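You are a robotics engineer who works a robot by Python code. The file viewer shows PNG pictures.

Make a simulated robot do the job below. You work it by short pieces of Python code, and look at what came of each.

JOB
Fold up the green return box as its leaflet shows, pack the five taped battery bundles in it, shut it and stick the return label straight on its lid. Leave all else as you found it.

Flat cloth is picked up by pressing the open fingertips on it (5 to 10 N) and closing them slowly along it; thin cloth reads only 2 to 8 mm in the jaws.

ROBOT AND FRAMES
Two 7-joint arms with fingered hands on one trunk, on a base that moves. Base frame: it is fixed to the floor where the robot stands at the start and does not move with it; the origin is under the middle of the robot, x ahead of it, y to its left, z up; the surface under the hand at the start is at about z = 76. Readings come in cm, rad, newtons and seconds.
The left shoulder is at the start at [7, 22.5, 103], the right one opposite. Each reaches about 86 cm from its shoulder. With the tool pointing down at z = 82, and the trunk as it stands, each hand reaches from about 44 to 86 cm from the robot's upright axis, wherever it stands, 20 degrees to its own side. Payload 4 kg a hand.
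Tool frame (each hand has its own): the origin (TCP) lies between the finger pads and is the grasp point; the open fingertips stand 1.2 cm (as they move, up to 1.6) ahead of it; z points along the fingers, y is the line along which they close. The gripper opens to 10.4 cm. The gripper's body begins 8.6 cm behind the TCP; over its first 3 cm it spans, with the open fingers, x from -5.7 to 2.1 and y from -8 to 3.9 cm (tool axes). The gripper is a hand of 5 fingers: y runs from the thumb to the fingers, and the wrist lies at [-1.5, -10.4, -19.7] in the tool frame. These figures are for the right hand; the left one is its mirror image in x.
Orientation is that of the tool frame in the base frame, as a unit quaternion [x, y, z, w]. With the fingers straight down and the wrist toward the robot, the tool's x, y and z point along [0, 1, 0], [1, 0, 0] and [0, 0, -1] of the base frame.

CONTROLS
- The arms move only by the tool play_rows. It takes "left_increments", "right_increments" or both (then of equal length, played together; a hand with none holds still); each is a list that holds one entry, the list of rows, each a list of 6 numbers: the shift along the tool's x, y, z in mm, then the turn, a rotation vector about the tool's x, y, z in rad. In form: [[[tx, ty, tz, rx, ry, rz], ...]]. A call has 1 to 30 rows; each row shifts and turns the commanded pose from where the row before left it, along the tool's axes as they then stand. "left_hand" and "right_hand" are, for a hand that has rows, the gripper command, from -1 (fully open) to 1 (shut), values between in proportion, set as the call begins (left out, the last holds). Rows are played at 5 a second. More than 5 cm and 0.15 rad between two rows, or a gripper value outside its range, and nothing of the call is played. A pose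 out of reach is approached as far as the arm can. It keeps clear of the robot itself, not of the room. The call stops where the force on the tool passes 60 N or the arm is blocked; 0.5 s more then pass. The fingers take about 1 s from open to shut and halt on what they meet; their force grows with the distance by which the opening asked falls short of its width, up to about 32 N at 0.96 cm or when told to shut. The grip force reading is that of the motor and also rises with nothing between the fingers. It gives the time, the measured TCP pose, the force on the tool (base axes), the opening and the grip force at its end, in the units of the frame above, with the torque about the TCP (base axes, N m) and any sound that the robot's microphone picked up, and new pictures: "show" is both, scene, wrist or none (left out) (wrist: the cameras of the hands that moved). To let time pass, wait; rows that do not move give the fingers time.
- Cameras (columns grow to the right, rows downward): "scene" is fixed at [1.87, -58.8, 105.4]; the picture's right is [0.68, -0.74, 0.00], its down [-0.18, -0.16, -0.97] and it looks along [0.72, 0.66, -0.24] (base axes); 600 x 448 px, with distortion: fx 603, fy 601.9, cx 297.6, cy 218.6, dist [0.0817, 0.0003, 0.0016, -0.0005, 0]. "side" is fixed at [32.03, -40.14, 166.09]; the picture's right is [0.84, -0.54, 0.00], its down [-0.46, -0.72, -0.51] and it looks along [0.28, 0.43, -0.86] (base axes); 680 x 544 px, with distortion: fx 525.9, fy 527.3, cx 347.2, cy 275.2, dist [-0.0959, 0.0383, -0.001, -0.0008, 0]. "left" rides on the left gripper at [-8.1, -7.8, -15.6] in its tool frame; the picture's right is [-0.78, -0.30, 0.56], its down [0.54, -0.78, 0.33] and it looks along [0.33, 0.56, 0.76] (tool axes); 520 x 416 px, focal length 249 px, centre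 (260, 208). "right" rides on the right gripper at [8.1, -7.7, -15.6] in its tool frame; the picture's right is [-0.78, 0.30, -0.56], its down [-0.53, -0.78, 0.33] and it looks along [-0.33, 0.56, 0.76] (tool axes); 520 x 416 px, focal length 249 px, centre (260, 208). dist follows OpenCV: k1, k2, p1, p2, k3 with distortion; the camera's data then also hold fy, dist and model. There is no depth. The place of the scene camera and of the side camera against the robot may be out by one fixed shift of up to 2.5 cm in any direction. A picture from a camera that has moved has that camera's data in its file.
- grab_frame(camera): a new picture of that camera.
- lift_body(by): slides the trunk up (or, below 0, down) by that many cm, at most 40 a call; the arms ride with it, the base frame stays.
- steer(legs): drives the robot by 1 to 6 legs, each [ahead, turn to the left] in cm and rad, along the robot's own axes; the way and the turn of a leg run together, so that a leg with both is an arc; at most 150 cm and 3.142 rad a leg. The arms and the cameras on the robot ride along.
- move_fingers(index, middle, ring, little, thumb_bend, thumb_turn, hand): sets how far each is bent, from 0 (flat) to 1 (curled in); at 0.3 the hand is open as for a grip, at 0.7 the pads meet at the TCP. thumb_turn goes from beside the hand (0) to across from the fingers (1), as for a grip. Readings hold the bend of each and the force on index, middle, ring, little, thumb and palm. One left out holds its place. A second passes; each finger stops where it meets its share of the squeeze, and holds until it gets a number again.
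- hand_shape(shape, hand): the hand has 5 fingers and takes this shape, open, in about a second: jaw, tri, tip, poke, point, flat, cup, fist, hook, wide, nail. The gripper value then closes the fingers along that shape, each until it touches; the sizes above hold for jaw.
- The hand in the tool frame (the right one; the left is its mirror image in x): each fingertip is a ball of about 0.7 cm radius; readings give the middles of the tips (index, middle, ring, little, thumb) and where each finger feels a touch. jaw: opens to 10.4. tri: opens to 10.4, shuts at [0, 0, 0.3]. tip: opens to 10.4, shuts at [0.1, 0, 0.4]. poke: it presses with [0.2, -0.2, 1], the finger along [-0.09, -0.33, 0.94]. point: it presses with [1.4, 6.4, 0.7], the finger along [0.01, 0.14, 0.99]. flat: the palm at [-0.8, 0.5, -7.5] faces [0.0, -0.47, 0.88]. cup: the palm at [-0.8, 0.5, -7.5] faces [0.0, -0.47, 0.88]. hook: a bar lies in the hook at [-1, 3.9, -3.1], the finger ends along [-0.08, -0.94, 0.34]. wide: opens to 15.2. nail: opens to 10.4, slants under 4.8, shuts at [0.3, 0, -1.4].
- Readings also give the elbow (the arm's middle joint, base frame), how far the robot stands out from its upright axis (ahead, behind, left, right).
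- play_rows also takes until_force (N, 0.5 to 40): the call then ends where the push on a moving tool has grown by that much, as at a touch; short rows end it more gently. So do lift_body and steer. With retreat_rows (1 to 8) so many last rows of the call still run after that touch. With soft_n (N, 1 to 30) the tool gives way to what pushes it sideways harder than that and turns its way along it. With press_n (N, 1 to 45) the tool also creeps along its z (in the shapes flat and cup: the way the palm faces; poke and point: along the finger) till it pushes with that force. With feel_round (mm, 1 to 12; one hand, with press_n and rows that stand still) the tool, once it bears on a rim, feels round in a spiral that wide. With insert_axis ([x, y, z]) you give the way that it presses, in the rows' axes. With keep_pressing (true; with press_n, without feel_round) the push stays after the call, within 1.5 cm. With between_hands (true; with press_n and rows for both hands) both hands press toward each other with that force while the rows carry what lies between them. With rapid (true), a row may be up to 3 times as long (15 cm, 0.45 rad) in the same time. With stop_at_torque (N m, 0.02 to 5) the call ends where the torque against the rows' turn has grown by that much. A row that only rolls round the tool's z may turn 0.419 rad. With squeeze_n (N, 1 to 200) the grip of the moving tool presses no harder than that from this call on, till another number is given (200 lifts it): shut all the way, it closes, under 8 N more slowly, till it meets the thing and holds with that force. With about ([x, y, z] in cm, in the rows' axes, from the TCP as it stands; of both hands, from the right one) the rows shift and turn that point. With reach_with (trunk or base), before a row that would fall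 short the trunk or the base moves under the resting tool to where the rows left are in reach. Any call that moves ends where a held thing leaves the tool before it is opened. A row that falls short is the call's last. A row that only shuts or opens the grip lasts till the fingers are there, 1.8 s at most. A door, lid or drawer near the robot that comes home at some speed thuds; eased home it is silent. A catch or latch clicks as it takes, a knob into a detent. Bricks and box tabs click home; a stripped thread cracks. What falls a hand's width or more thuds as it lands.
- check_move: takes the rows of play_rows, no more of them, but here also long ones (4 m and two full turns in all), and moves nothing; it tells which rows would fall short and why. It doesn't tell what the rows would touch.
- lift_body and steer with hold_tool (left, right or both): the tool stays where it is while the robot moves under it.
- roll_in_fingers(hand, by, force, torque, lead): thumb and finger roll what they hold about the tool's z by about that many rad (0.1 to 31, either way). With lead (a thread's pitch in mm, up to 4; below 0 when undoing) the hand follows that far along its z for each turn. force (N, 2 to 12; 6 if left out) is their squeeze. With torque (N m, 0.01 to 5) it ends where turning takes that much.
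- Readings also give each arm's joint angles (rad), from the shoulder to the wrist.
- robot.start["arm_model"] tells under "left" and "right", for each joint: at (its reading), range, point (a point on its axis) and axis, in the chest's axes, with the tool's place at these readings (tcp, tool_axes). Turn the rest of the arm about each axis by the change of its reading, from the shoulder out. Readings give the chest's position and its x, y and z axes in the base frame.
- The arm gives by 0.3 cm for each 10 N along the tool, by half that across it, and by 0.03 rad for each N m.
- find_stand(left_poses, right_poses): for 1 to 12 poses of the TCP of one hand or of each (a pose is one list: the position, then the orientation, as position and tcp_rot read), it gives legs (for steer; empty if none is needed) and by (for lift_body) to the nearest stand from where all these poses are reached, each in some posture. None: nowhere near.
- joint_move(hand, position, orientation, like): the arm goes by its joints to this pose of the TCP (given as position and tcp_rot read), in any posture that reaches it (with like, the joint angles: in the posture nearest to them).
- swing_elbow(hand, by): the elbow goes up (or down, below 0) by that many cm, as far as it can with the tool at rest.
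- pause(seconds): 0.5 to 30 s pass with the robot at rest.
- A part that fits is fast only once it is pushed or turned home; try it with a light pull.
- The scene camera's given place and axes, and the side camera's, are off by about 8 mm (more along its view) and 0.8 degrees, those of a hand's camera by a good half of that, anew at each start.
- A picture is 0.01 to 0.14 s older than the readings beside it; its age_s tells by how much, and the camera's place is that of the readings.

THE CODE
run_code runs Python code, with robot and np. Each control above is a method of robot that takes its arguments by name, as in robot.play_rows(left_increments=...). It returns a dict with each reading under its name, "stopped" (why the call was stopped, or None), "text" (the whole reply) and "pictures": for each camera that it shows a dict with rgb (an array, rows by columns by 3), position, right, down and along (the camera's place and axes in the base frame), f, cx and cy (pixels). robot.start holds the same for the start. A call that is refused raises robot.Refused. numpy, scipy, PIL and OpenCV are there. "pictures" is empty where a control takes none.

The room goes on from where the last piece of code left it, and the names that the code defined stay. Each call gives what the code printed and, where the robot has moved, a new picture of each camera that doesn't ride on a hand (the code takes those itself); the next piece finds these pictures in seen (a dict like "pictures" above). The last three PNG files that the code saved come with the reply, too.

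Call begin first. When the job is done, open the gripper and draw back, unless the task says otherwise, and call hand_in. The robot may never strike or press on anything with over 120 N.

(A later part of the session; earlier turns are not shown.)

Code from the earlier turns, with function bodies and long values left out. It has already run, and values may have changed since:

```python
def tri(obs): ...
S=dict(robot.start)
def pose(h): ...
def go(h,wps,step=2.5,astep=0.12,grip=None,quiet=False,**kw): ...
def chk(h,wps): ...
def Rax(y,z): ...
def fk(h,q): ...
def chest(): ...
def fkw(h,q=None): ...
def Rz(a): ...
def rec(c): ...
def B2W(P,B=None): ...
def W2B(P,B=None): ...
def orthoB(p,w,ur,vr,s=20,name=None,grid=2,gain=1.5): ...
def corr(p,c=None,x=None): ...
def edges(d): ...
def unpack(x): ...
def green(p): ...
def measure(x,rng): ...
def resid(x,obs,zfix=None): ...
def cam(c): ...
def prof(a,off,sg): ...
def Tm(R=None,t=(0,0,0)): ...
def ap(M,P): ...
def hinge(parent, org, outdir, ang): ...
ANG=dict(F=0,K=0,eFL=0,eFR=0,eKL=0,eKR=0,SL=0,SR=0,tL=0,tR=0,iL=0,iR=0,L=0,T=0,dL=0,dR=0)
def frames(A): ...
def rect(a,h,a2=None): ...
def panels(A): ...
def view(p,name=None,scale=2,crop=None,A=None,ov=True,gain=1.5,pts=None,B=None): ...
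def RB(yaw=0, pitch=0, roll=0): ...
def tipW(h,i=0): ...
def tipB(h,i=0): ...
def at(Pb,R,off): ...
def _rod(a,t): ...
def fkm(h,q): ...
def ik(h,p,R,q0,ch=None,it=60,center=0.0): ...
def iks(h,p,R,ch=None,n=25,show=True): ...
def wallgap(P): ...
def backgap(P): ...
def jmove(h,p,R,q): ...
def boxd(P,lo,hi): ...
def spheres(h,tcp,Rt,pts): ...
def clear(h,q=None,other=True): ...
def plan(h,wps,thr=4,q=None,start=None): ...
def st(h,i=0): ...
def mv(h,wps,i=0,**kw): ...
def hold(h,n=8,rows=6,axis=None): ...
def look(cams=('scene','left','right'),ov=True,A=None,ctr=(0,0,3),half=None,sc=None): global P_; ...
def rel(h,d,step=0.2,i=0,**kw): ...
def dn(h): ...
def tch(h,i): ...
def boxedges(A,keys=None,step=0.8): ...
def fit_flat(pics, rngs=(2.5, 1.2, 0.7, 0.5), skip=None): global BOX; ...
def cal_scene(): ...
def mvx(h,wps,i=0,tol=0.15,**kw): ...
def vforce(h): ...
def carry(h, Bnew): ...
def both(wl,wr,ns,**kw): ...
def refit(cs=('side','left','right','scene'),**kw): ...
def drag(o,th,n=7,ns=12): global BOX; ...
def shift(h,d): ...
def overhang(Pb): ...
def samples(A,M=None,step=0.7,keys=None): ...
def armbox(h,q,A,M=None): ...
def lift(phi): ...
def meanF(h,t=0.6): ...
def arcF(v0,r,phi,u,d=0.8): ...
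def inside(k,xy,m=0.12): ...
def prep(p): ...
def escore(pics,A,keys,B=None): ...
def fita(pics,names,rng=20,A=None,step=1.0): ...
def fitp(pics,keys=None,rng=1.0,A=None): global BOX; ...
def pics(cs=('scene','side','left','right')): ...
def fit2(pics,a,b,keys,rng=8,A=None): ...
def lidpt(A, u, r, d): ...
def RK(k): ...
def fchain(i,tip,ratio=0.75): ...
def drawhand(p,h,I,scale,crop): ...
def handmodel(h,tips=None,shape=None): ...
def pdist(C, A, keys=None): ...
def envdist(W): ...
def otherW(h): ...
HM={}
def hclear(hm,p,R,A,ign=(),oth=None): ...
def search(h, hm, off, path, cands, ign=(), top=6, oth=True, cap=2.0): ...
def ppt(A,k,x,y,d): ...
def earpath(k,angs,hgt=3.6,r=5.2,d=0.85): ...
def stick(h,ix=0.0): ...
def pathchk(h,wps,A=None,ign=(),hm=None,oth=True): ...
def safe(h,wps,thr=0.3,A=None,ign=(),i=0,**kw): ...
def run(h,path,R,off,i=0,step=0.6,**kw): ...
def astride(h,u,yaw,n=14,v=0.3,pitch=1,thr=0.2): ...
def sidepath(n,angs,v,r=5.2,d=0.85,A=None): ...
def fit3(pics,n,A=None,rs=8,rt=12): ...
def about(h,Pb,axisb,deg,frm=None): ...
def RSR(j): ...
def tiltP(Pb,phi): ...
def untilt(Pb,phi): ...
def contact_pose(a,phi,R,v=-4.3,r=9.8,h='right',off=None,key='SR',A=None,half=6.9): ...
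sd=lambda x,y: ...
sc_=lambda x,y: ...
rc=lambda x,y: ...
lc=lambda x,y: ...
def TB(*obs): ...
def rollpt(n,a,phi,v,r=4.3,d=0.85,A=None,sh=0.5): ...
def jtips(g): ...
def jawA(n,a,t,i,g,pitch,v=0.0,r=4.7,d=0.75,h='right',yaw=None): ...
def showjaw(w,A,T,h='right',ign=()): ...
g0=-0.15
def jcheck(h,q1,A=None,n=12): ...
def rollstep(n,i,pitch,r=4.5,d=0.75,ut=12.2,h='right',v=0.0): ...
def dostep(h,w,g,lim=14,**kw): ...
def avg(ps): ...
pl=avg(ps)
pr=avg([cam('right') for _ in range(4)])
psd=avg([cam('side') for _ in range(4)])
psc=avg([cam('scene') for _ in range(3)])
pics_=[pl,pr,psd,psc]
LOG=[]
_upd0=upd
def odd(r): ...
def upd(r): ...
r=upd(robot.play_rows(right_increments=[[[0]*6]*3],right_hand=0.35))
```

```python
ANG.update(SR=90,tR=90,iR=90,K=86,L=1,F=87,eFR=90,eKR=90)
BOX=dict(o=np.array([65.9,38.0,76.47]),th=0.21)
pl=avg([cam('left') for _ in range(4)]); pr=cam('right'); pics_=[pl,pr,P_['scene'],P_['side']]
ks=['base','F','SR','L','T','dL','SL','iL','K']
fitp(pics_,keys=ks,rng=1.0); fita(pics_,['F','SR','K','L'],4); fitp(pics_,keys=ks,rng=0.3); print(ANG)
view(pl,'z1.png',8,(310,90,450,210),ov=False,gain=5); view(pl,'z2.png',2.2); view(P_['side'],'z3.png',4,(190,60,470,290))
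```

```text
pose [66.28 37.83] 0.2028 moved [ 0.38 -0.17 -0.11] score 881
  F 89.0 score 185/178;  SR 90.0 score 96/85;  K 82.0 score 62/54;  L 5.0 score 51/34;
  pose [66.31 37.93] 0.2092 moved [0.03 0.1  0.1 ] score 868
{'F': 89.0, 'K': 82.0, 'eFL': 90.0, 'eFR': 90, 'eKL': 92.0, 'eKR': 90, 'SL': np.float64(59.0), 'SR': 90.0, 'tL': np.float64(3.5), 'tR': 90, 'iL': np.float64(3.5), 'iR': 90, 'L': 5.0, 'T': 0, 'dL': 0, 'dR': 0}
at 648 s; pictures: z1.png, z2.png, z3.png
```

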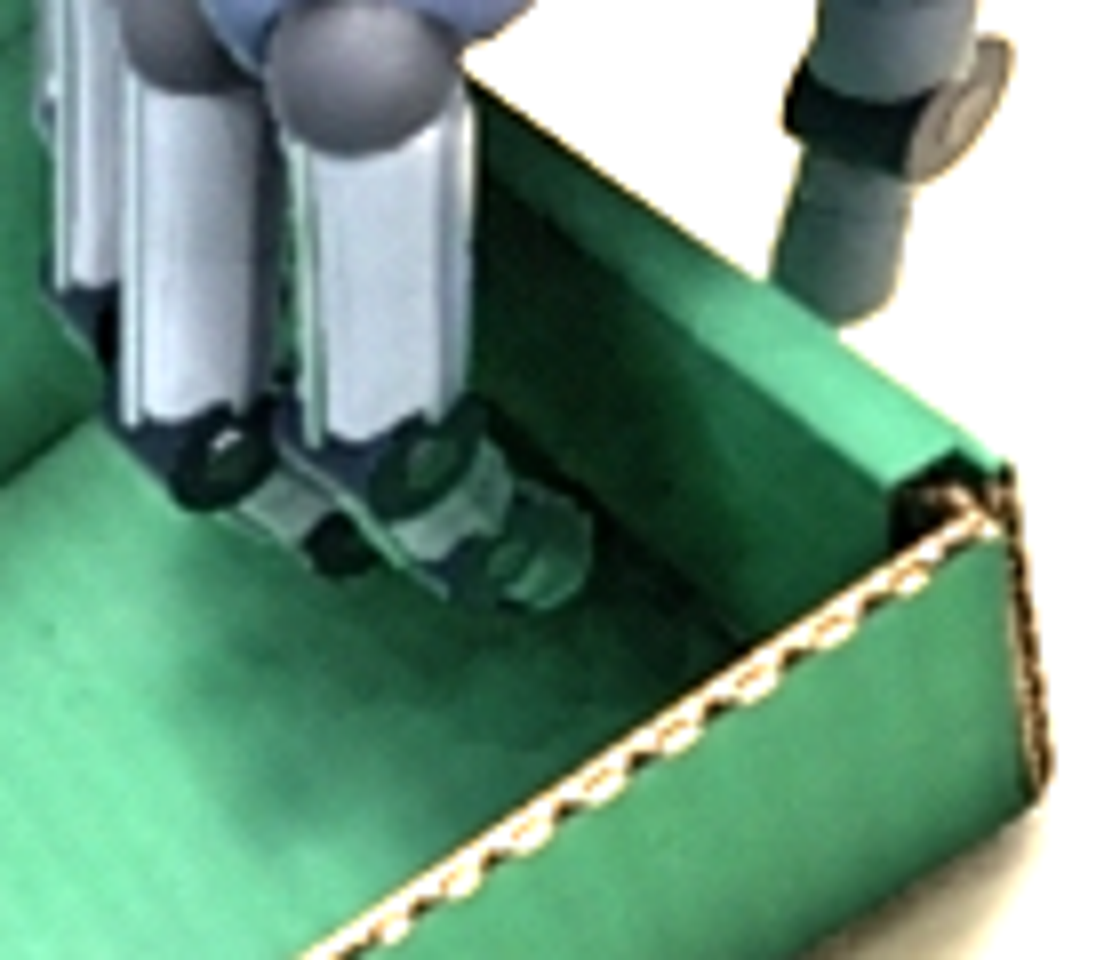

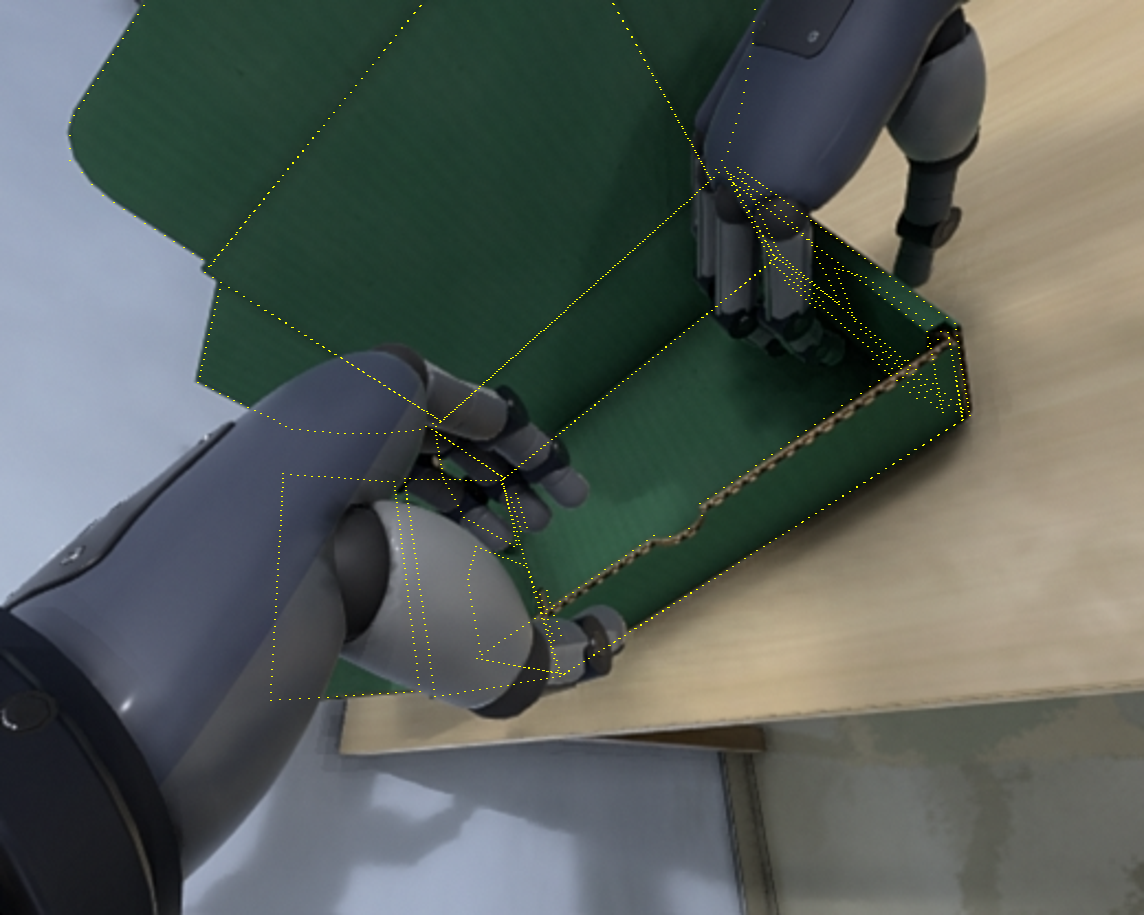

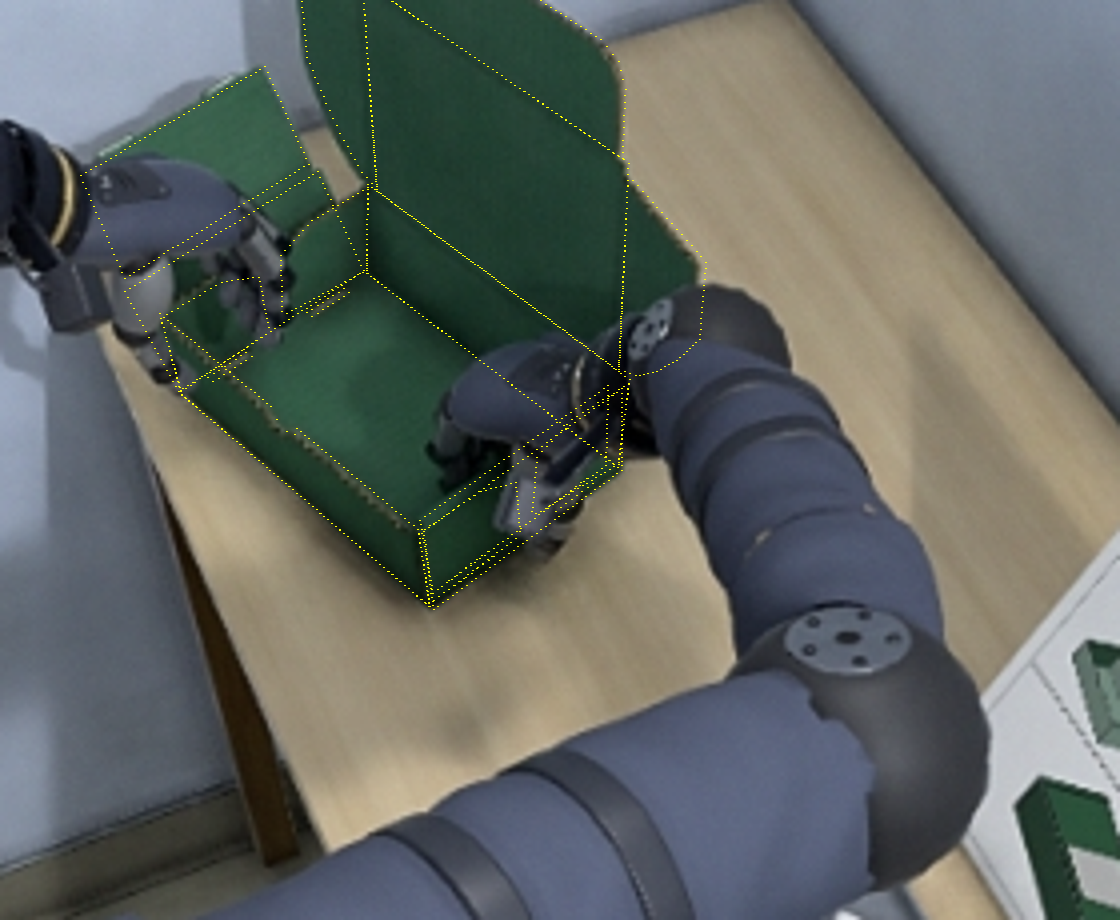

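```python
ANG.update(K=86,L=1)
Bcur=dict(BOX)
def leftposes():
    out=[]
    for a,t,i,pt,r,d in ((59,7,0,8,5.0,3.0),(90,20,0,15,4.8,0.8),(90,90,0,20,4.7,0.75)):
        out.append(jawA('L',a,t,i,-0.15,pt,r=r,d=d,h='left')[0])
    out.append(rollstep('L',90,3,h='left')[0]); return out
def armenv(h,q,ch=None):
    Cs,Rs,nm_=spheres(h,*fkw(h,q)); D=envdist(Cs); return {k:round(float((dd-Rs).min()),1) for k,dd in D.items() if (dd-Rs).min()<9 and k!='table'}
for cx,cy,th in ((66,25,0.2),(66,25,0.45),(67,27,0.6),(68,29,0.8),(68,29,1.0)):
    BOX=dict(o=np.array([cx,cy,76.47]),th=th); print('box',cx,cy,th)
    ws=leftposes(); sols=iks('left',*ws[2],show=False,n=14)
    for q0,m0,_ in sols[:3]:
        s=''
        for w in ws:
            q,e,m,pts=ik('left',*w,q0,center=0.3); s+=' | e%.1f m%.2f %s'%(e,m,armenv('left',q))
        print('  ',np.round(q0,2),s)
    w=(B2W((10.9,-1.1,2.7)),RB(90,3)); q,e,m,pts=ik('right',*w,S['right_joint angles'],center=0.3); print('   right',np.round(q,2),'e%.1f m%.2f'%(e,m),armenv('right',q))
BOX=Bcur
```

```text
box 66 25 0.2
   [ 1.28  0.61 -1.61  1.14 -0.64  1.07  1.55]  | e0.0 m0.68 {'wall': 0.6} | e0.0 m0.82 {'wall': 6.1} | e0.0 m0.90 {'wall': 7.9} | e0.0 m0.95 {'wall': 8.5}
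   [ 0.89  0.48 -0.8   1.14  1.84 -1.39 -1.37]  | e0.0 m0.49 {'wall': 0.6} | e0.0 m0.58 {'wall': 7.7} | e0.0 m0.64 {} | e0.0 m0.70 {}
   [ 1.69 -0.3   2.48  1.14  1.68  1.64  0.62]  | e0.0 m0.26 {'wall': 0.6} | e0.0 m0.10 {'wall': 7.7} | e0.0 m0.08 {} | e0.0 m0.02 {}
   right [ 1.33  0.72 -1.72  1.52 -1.18  0.73  2.23] e0.0 m0.77 {'tray': 6.6}
box 66 25 0.45
   [ 1.32  0.78 -1.72  1.49 -0.66  0.68  1.75]  | e0.0 m0.98 {'wall': 3.0} | e0.0 m0.94 {'wall': 3.8} | e0.0 m0.99 {'wall': 5.3} | e0.0 m0.85 {'wall': 6.0}
   [ 0.66  0.55 -0.62  1.49  1.62 -1.22 -1.06]  | e0.0 m0.68 {'wall': 4.6} | e0.0 m0.76 {'wall': 8.2} | e0.0 m0.83 {} | e0.0 m0.82 {}
   [ 1.79  0.55 -2.52  1.49 -2.71 -0.63 -2.15]  | e21.0 m0.00 {'wall': 6.2} | e3.3 m0.00 {'wall': 7.3} | e0.0 m0.05 {'wall': 7.9} | e7.4 m0.00 {}
   right [ 1.28  0.59 -1.6   1.24 -1.05  1.02  1.85] e0.0 m0.97 {'tray': 7.4, 'leaf': 7.7}
box 67 27 0.6
   [ 0.72  0.72 -0.84  1.58  1.71 -0.94 -0.93]  | e0.0 m0.83 {'wall': 5.1} | e0.0 m0.83 {'wall': 6.7} | e0.0 m0.93 {} | e0.0 m0.96 {'wall': 8.5}
   [ 0.56  0.56 -0.52  1.58  1.5  -1.16 -0.92]  | e0.0 m0.76 {'wall': 5.8} | e0.0 m0.82 {'wall': 8.4} | e0.0 m0.90 {} | e0.0 m0.85 {}
   [ 0.63  0.63 -0.66  1.58 -1.55  1.06  2.22]  | e0.0 m0.80 {'wall': 4.9} | e0.0 m0.67 {'wall': 6.3} | e0.0 m0.79 {} | e0.0 m0.59 {}
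   right [ 1.29  0.4  -1.57  0.92 -0.99  1.21  1.62] e0.0 m0.80 {'leaf': 6.6}
box 68 29 0.8
   [ 0.44  0.54 -0.42  1.72  1.29 -1.09 -0.71]  | e0.0 m0.61 {'wall': 7.4} | e0.0 m0.67 {} | e0.0 m0.79 {} | e0.0 m0.84 {}
   [ 0.72  0.82 -0.93  1.72  1.56 -0.72 -0.64]  | e0.0 m0.61 {'wall': 4.6} | e0.0 m0.67 {'wall': 5.6} | e0.0 m0.79 {'wall': 8.0} | e0.0 m0.84 {'wall': 7.5}
   [ 0.44  0.54 -0.41  1.72 -1.85  1.1   2.43]  | e0.0 m0.51 {'wall': 7.0} | e0.0 m0.41 {} | e0.0 m0.55 {} | e0.0 m0.40 {}
   right [ 1.32 -0.04 -1.58  0.09 -0.93  1.57  1.17] e1.0 m0.05 {'leaf': 8.5}
box 68 29 1.0
   [ 0.32  0.49 -0.38  1.9   1.   -1.04 -0.42]  | e0.0 m0.35 {} | e0.0 m0.47 {} | e0.0 m0.61 {} | e0.0 m0.69 {}
   [ 0.69  0.86 -0.98  1.9   1.1  -0.61 -0.09]  | e0.0 m0.35 {'wall': 4.4} | e0.0 m0.47 {'wall': 5.3} | e0.0 m0.61 {'wall': 7.4} | e0.0 m0.69 {'wall': 7.8}
   [ 1.56  0.87 -2.12  1.9   0.22 -0.15  1.24]  | e0.0 m0.35 {'wall': 2.9} | e0.0 m0.29 {'wall': 3.1} | e0.0 m0.56 {'wall': 3.5} | e0.0 m0.43 {'wall': 4.9}
   right [ 1.34 -0.09 -1.68  0.06 -0.85  1.69  1.03] e6.1 m0.03 {}
at 648 s; pictures: none, as the robot has not moved
```

```python
HM['left']=handmodel('left')
p,R=pose('left'); safe('left',[(p+B2W((0,-3,9))-BOX['o'],R)],i=1)
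r=upd(robot.play_rows(right_increments=[[[0]*6]*4],right_hand=0.92,squeeze_n=20)); st('right',1); print(S['right_grip_width'])
pics_=[cam('scene'),cam('side'),cam('left')]; fitp(pics_,keys=ks,rng=0.5)
B0=dict(BOX); Bn=dict(o=np.array([66.5,24,76.47]),th=0.35)
mid=lambda s:dict(o=B0['o']*(1-s)+Bn['o']*s,th=B0['th']*(1-s)+Bn['th']*s)
wps=[carry('right',mid(s)) for s in (0.25,0.5,0.75,1)]
plan('right',wps,thr=6)
mv('right',wps,i=1,step=0.8,until_force=10)
BOX=Bn; look(('scene','side','left'),ov=False); pics_=list(P_.values()); fitp(pics_,keys=ks,rng=1.0); look(('scene','side','left'))
```

```text
path [(3.77, 'F', 'ixD'), (6.61, 'eFL', 'litD'), (8.84, 'iL', 'litD'), (9.03, 'other', 'ixD')]
 plan left margin 0.26 err 0.00 {} q [ 0.76  0.73 -0.63  2.25  0.69 -1.64  0.74] elbow [22.51 55.92 97.48]
  left tipB [-4.02 -8.87 18.89] F [0.5, 0.8, 0.4] ff [0.1, 0.0, 0.1, 0.1, 0.0, 0.0] elbow [22.71, 56.25, 97.81] {}
  right tipB [ 9.81 -0.46  2.25] F [0.6, -0.7, -1.1] ff [6.9, 1.5, 2.0, 0.1, 10.2, 0.0] elbow [59.87, -11.0, 108.98] {}
0.72
  pose [66.49 37.82] 0.1990 moved [ 0.18 -0.1  -0.15] score 833
 plan right margin 0.72 err 0.00 {'table': (5.6, 'hand'), 'tray': (4.4, 'hand')} q [ 1.37  0.64 -1.8   1.3  -0.83  0.9   1.73] elbow [ 58.87 -20.8  109.05]
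  right tipB [23.43 -1.7   2.28] F [-0.8, 0.4, 0.1] ff [5.2, 1.1, 1.4, 0.0, 7.9, 0.0] elbow [59.01, -20.92, 109.03] {}
  pose [66.66 23.97] 0.3301 moved [ 0.16 -0.03 -0.3 ] score 863
at 657 s; pictures: scene, side, v_scene.png, v_side.png, v_left.png
```

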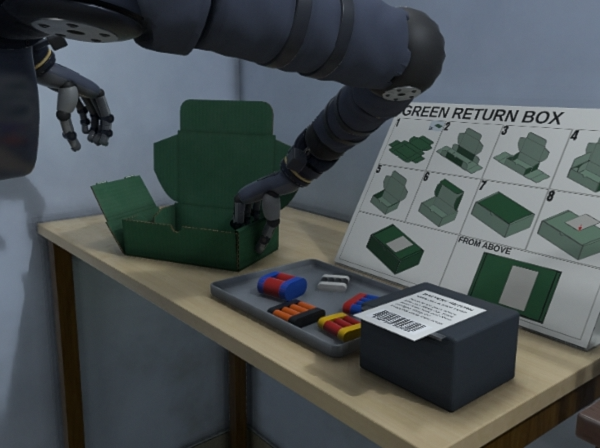

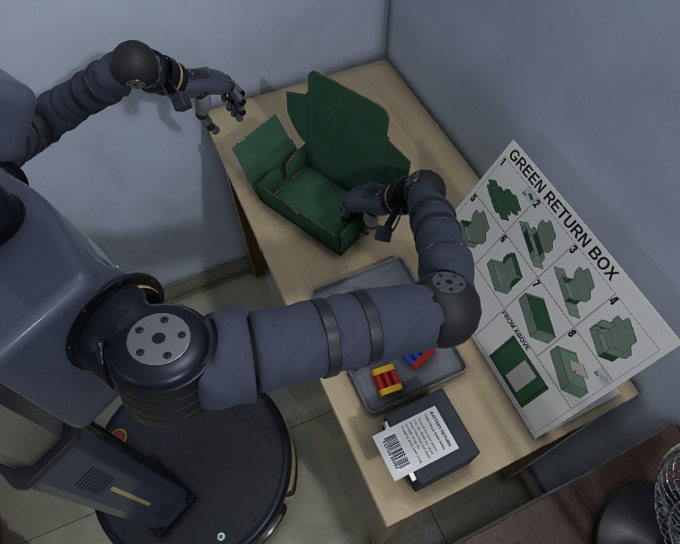

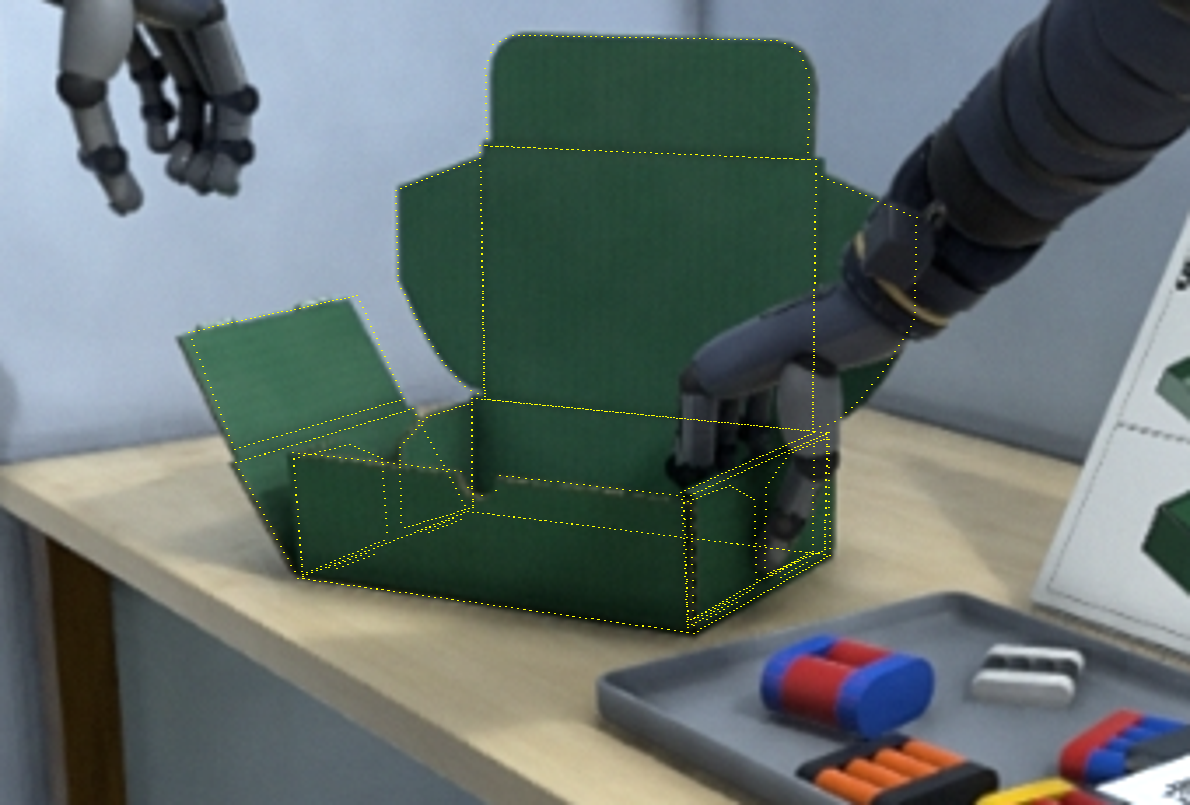

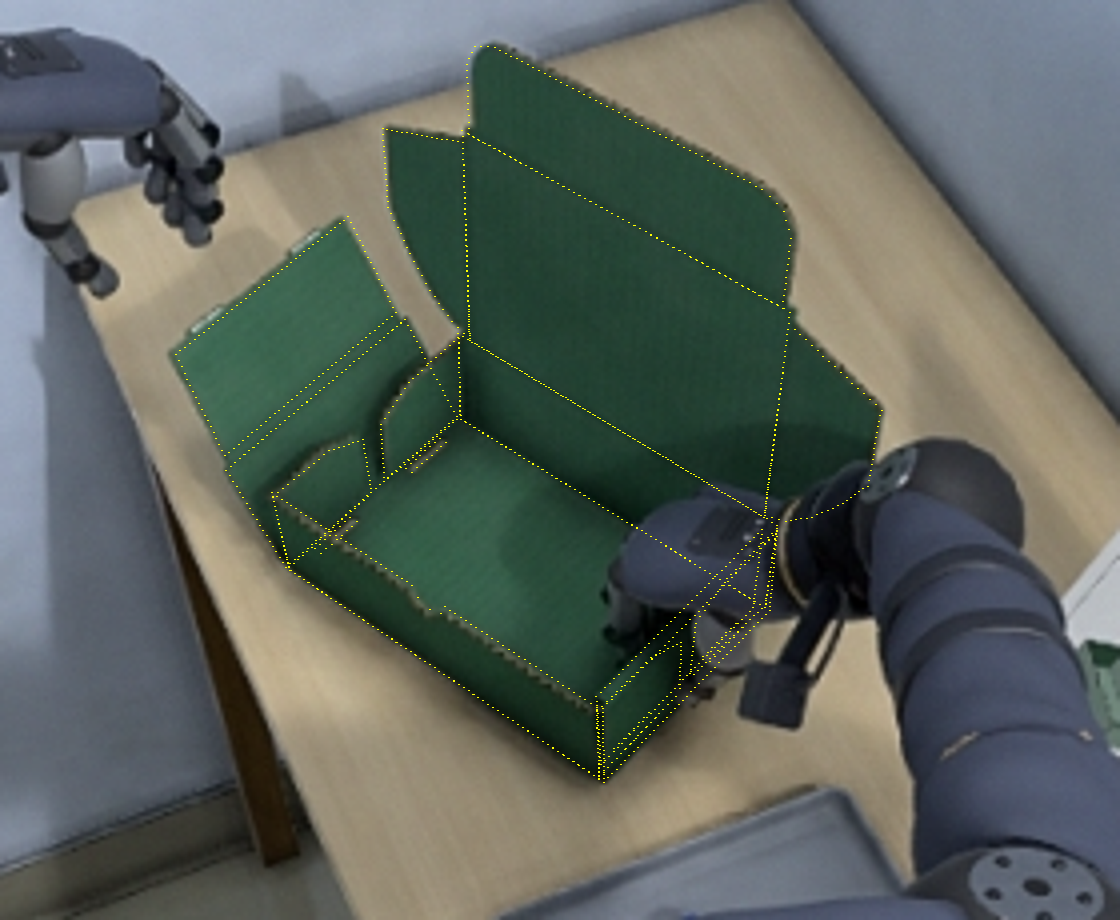

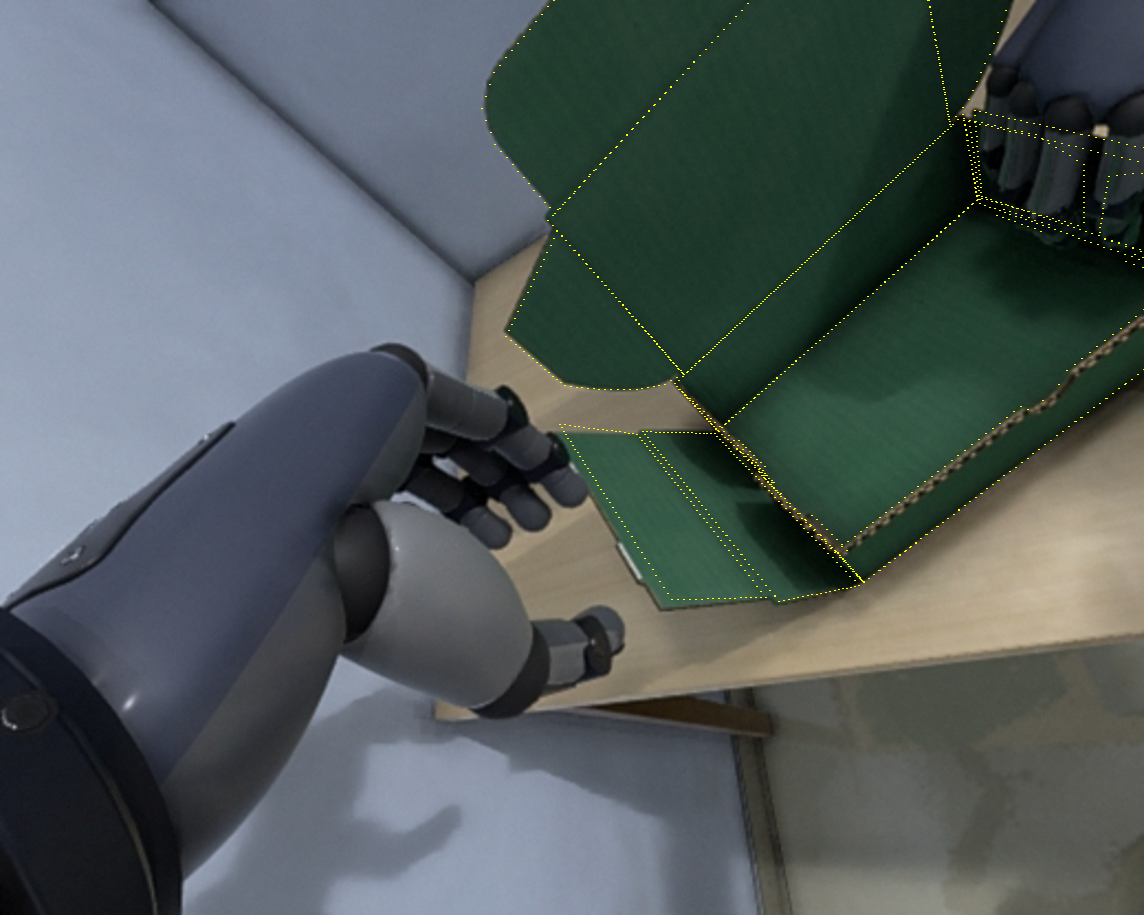

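```python
ANG.update(SL=59,tL=2,iL=1)
def jawC(n,a,t,i,g,pitch,r,h,gap=0.0):
    d=0.75
    for it in range(4):
        w,A,T=jawA(n,a,t,i,g,pitch,r=r,d=d,h=h); hm=handmodel(h,T,'jaw')
        c=[x for x in hclear(hm,*w,A) if x[1]=='i'+n][0][0]; d+=gap-c-0.04
    return jawA(n,a,t,i,g,pitch,r=r,d=d,h=h)
WA=[]
for a,t,pt,r,gap in ((59,3,6,4.2,1.2),(59,3,6,4.2,0),(70,8,9,4.3,0),(80,12,12,4.4,0),(90,18,15,4.6,0),(90,32,17,4.8,0),(90,45,18,4.8,0),(90,60,20,4.7,0),(90,75,20,4.7,0),(90,90,20,4.7,0)):
    w,A,T=jawC('L',a,t,0,g0,pt,r,'left',gap); showjaw(w,A,T,'left'); WA.append(w)
up=(WA[0][0]+[0,0,7],WA[0][1])
upd(robot.play_rows(left_increments=[[[0]*6]*2],left_hand=g0)); HM['left']=handmodel('left')
print(pathchk('left',[up,WA[0]])); plan('left',[up,WA[0]],thr=9); plan('left',[up]+WA,thr=9); print(chk('left',[up]+WA))
```

```text
f [-21.5   0.    7.4] th [-28.9  -1.1   6.7] [(1.16, 'iL', 'midP'), (2.95, 'wall', 'wrist'), (4.92, 'tL', 'midM'), (5.48, 'SL', 'midM'), (6.11, 'dL', 'litP')]
  f [-19.9  -0.    8.3] th [-27.3  -1.1   7.6] [(-0.27, 'iL', 'midP'), (4.04, 'tL', 'midM'), (4.41, 'wall', 'wrist'), (4.68, 'SL', 'midM'), (4.93, 'dL', 'litM')]
  f [-17.1   0.   10.4] th [-24.4  -1.1   9.3] [(-0.04, 'iL', 'midM'), (3.9, 'dL', 'litM'), (4.25, 'tL', 'midD'), (4.84, 'SL', 'midD'), (6.04, 'wall', 'wrist')]
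  f [-14.2  -0.   11.5] th [-21.5  -1.1  10. ] [(-0.04, 'iL', 'midM'), (3.79, 'dL', 'litP'), (4.03, 'tL', 'midD'), (4.66, 'SL', 'midD'), (5.17, 'L', 'litM')]
  f [-11.   0.  12.] th [-18.2  -1.1  10.1] [(-0.04, 'iL', 'midM'), (3.62, 'dL', 'palm'), (3.96, 'L', 'litM'), (4.04, 'tL', 'midD'), (4.69, 'SL', 'midD')]
  f [-9.2  0.  11.6] th [-16.2  -1.1   9.5] [(-0.04, 'iL', 'midM'), (3.28, 'dL', 'palm'), (3.82, 'L', 'litP'), (4.1, 'tL', 'midD'), (4.31, 'T', 'palm')]
  f [-7.9  0.  10.9] th [-15.   -1.1   8.6] [(-0.04, 'iL', 'midD'), (3.09, 'dL', 'palm'), (3.47, 'SL', 'thD'), (3.47, 'tL', 'thD'), (3.49, 'L', 'palm')]
  f [-7.   0.   9.8] th [-14.   -1.1   7.3] [(-0.04, 'iL', 'midD'), (2.0, 'SL', 'thD'), (2.0, 'tL', 'thD'), (2.83, 'eFL', 'thD'), (3.02, 'dL', 'palm')]
  f [-6.3 -0.   8.6] th [-13.2  -1.1   6.1] [(-0.04, 'iL', 'midD'), (1.15, 'SL', 'thD'), (1.18, 'tL', 'thD'), (1.66, 'eFL', 'thD'), (2.46, 'eKL', 'thD')]
  f [-5.9 -0.   7.2] th [-12.9  -1.1   4.7] [(-0.04, 'iL', 'midD'), (0.77, 'SL', 'thD'), (1.07, 'eFL', 'thD'), (1.51, 'tL', 'thD'), (1.96, 'eKL', 'thD')]
 path [(1.13, 'iL', 'midP'), (2.95, 'wall', 'wrist'), (4.89, 'tL', 'midM'), (5.46, 'SL', 'midM')]
1.13
 plan left margin 0.31 err 0.00 {'wall': (2.3, 'wrist')} q [ 0.83  0.71 -0.66  1.28  1.67 -1.52 -1.28] elbow [24.26 55.81 98.68]
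 plan left margin 0.31 err 0.00 {'wall': (2.3, 'wrist'), 'table': (8.9, 'hand')} q [ 0.76  0.48 -0.67  1.32  1.68 -1.32 -1.2 ] elbow [27.79 50.21 94.25]
every row is in reach
left fingertips at the last pose, as now bent (base frame): [[63.1, 29.0, 83.8], [64.7, 29.5, 83.9], [66.3, 30.1, 84.3], [67.7, 30.8, 85.5], [61.4, 35.8, 81.4]]
at 658 s; pictures: scene, side
```

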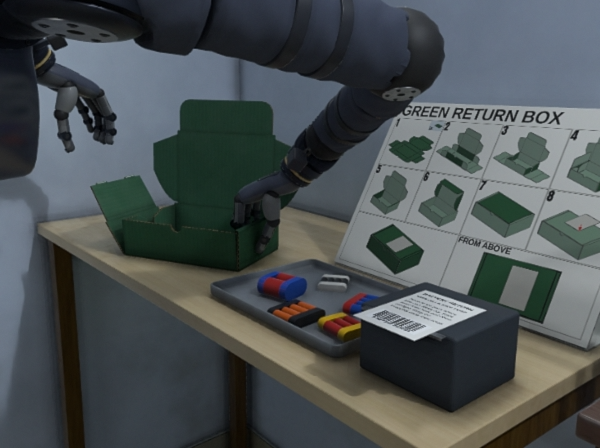

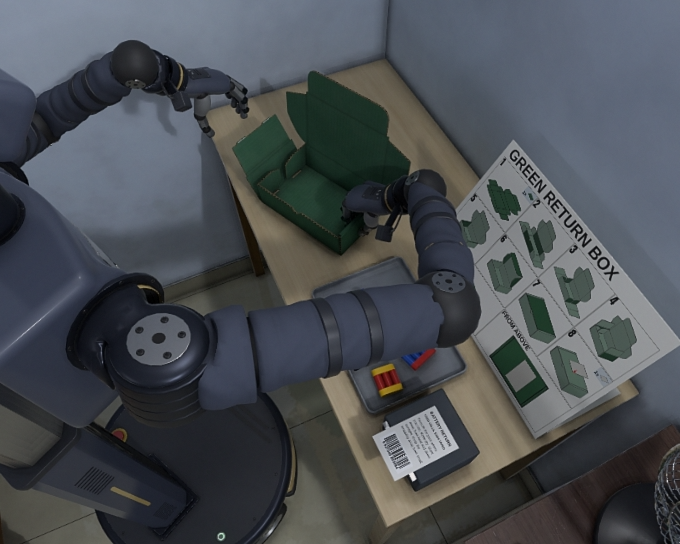

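```python
for k,(a,t,pt,r,gap) in enumerate(((59,3,-3,4.9,1.0),(59,3,-3,4.9,0),(70,8,3,4.6,0))):
    w,A,T=jawC('L',a,t,0,g0,pt,r,'left',gap); showjaw(w,A,T,'left'); WA[k]=w
up=(WA[0][0]+[0,0,7],WA[0][1])
plan('left',[up,WA[0]],thr=9)
safe('left',[up],i=1,thr=2); safe('left',WA[:1],i=1,thr=0.5)
look(('scene','side','left'))
```

```text
f [-21.9   0.    8. ] th [-29.3  -1.1   8.4] [(0.94, 'iL', 'midP'), (5.28, 'tL', 'midM'), (5.35, 'wall', 'wrist'), (5.81, 'dL', 'litP'), (5.85, 'SL', 'midM')]
  f [-20.4   0.    8.8] th [-27.8  -1.1   9.2] [(-0.12, 'iL', 'midP'), (4.49, 'tL', 'midM'), (4.82, 'dL', 'litP'), (5.14, 'SL', 'midM'), (6.7, 'wall', 'wrist')]
  f [-17.3  -0.   10.7] th [-24.7  -1.1  10.3] [(-0.06, 'iL', 'midM'), (3.87, 'dL', 'litP'), (4.58, 'tL', 'midD'), (5.18, 'SL', 'midD'), (7.02, 'L', 'litM')]
 plan left margin 0.31 err 0.00 {'wall': (4.7, 'wrist')} q [ 0.89  0.71 -0.72  1.35  1.55 -1.56 -1.17] elbow [25.15 56.1  99.89]
 path [(3.95, 'iL', 'ixD'), (5.35, 'wall', 'wrist'), (6.09, 'dL', 'litM'), (10.21, 'tL', 'ixD')]
 plan left margin 0.31 err 0.00 {} q [ 1.    0.72 -0.69  1.4   1.6  -1.66 -1.07] elbow [ 26.25  56.88 102.49]
  left tipB [-21.97  -0.07  15.12] F [0.3, 0.3, -0.2] ff [0.0, 0.0, 0.0, 0.0, 0.1, 0.0] elbow [26.38, 56.56, 102.07] {}
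 path [(0.91, 'iL', 'midP'), (5.25, 'tL', 'midM'), (5.28, 'wall', 'wrist'), (5.83, 'SL', 'midM')]
 plan left margin 0.38 err 0.00 {} q [ 0.88  0.7  -0.69  1.35  1.53 -1.57 -1.17] elbow [25.22 55.86 99.54]
  left tipB [-21.72   0.35   8.03] F [-0.5, -1.0, 0.0] ff [0.0, 0.0, 0.0, 0.0, 0.0, 0.1] elbow [25.39, 55.84, 99.36] {}
at 663 s; pictures: scene, side, v_scene.png, v_side.png, v_left.png
```

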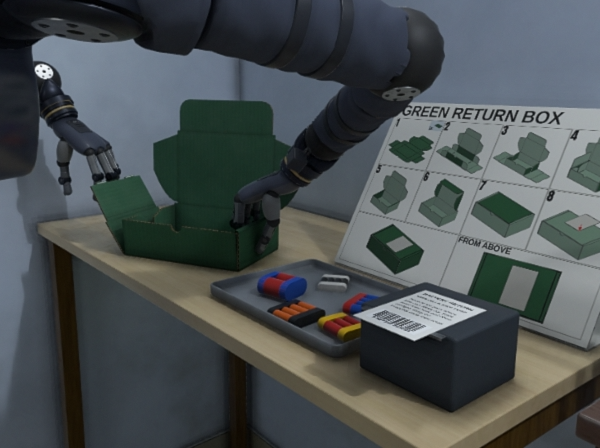

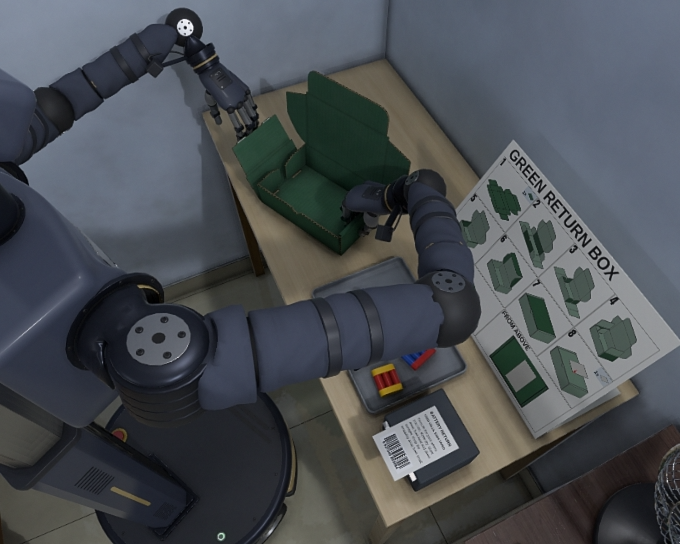

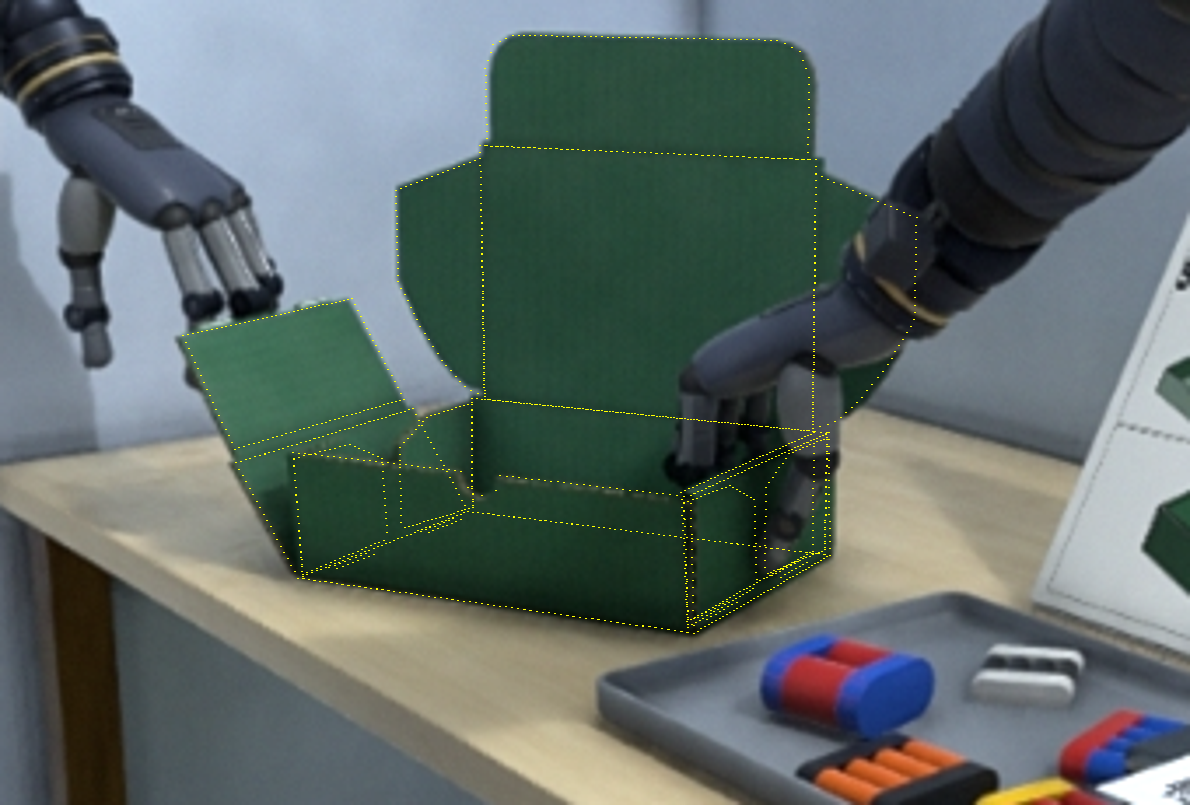

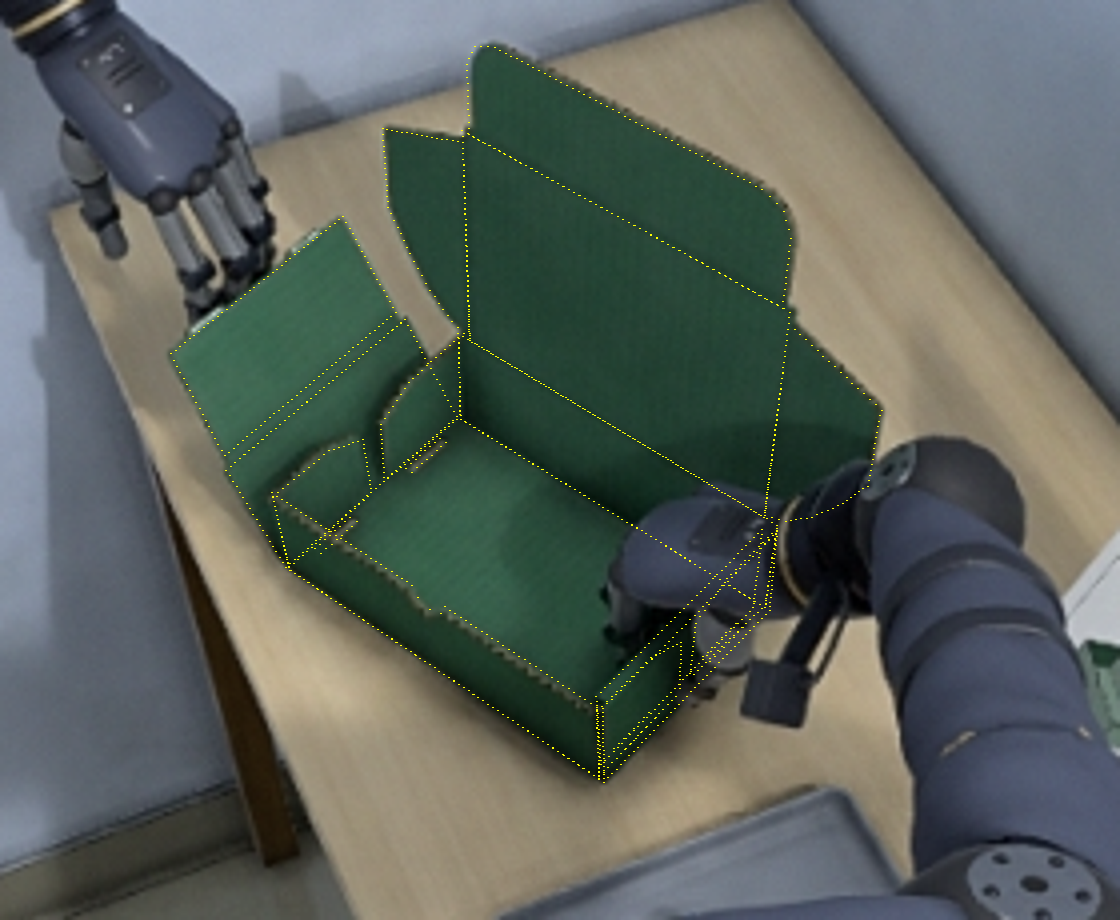

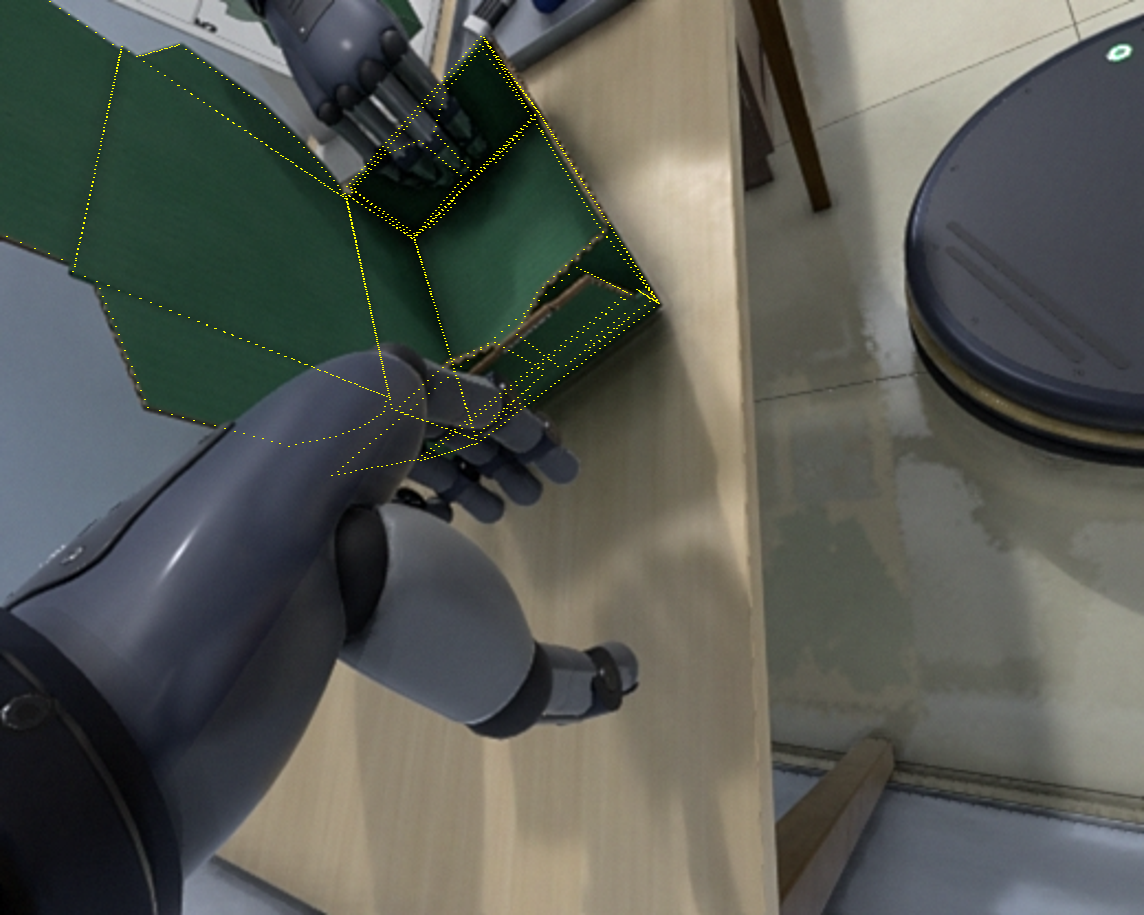

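```python
mv('left',WA[1:7],i=1,step=0.6,until_force=8); st('right',1)
look(('scene','side','left'),A=dict(ANG,SL=90,tL=45,iL=0))
```

```text
left tipB [-8.03 -0.17 10.83] F [-2.0, 2.9, 1.6] ff [1.9, 0.6, 0.1, 0.1, 0.1, 0.1] elbow [27.9, 51.47, 95.65] {}
  right tipB [ 9.83 -0.26  2.25] F [1.0, -3.3, -0.1] ff [1.7, 0.0, 0.3, 0.0, 4.8, 0.1] elbow [59.01, -20.92, 109.03] {}
at 669 s; pictures: scene, side, v_scene.png, v_side.png, v_left.png
```

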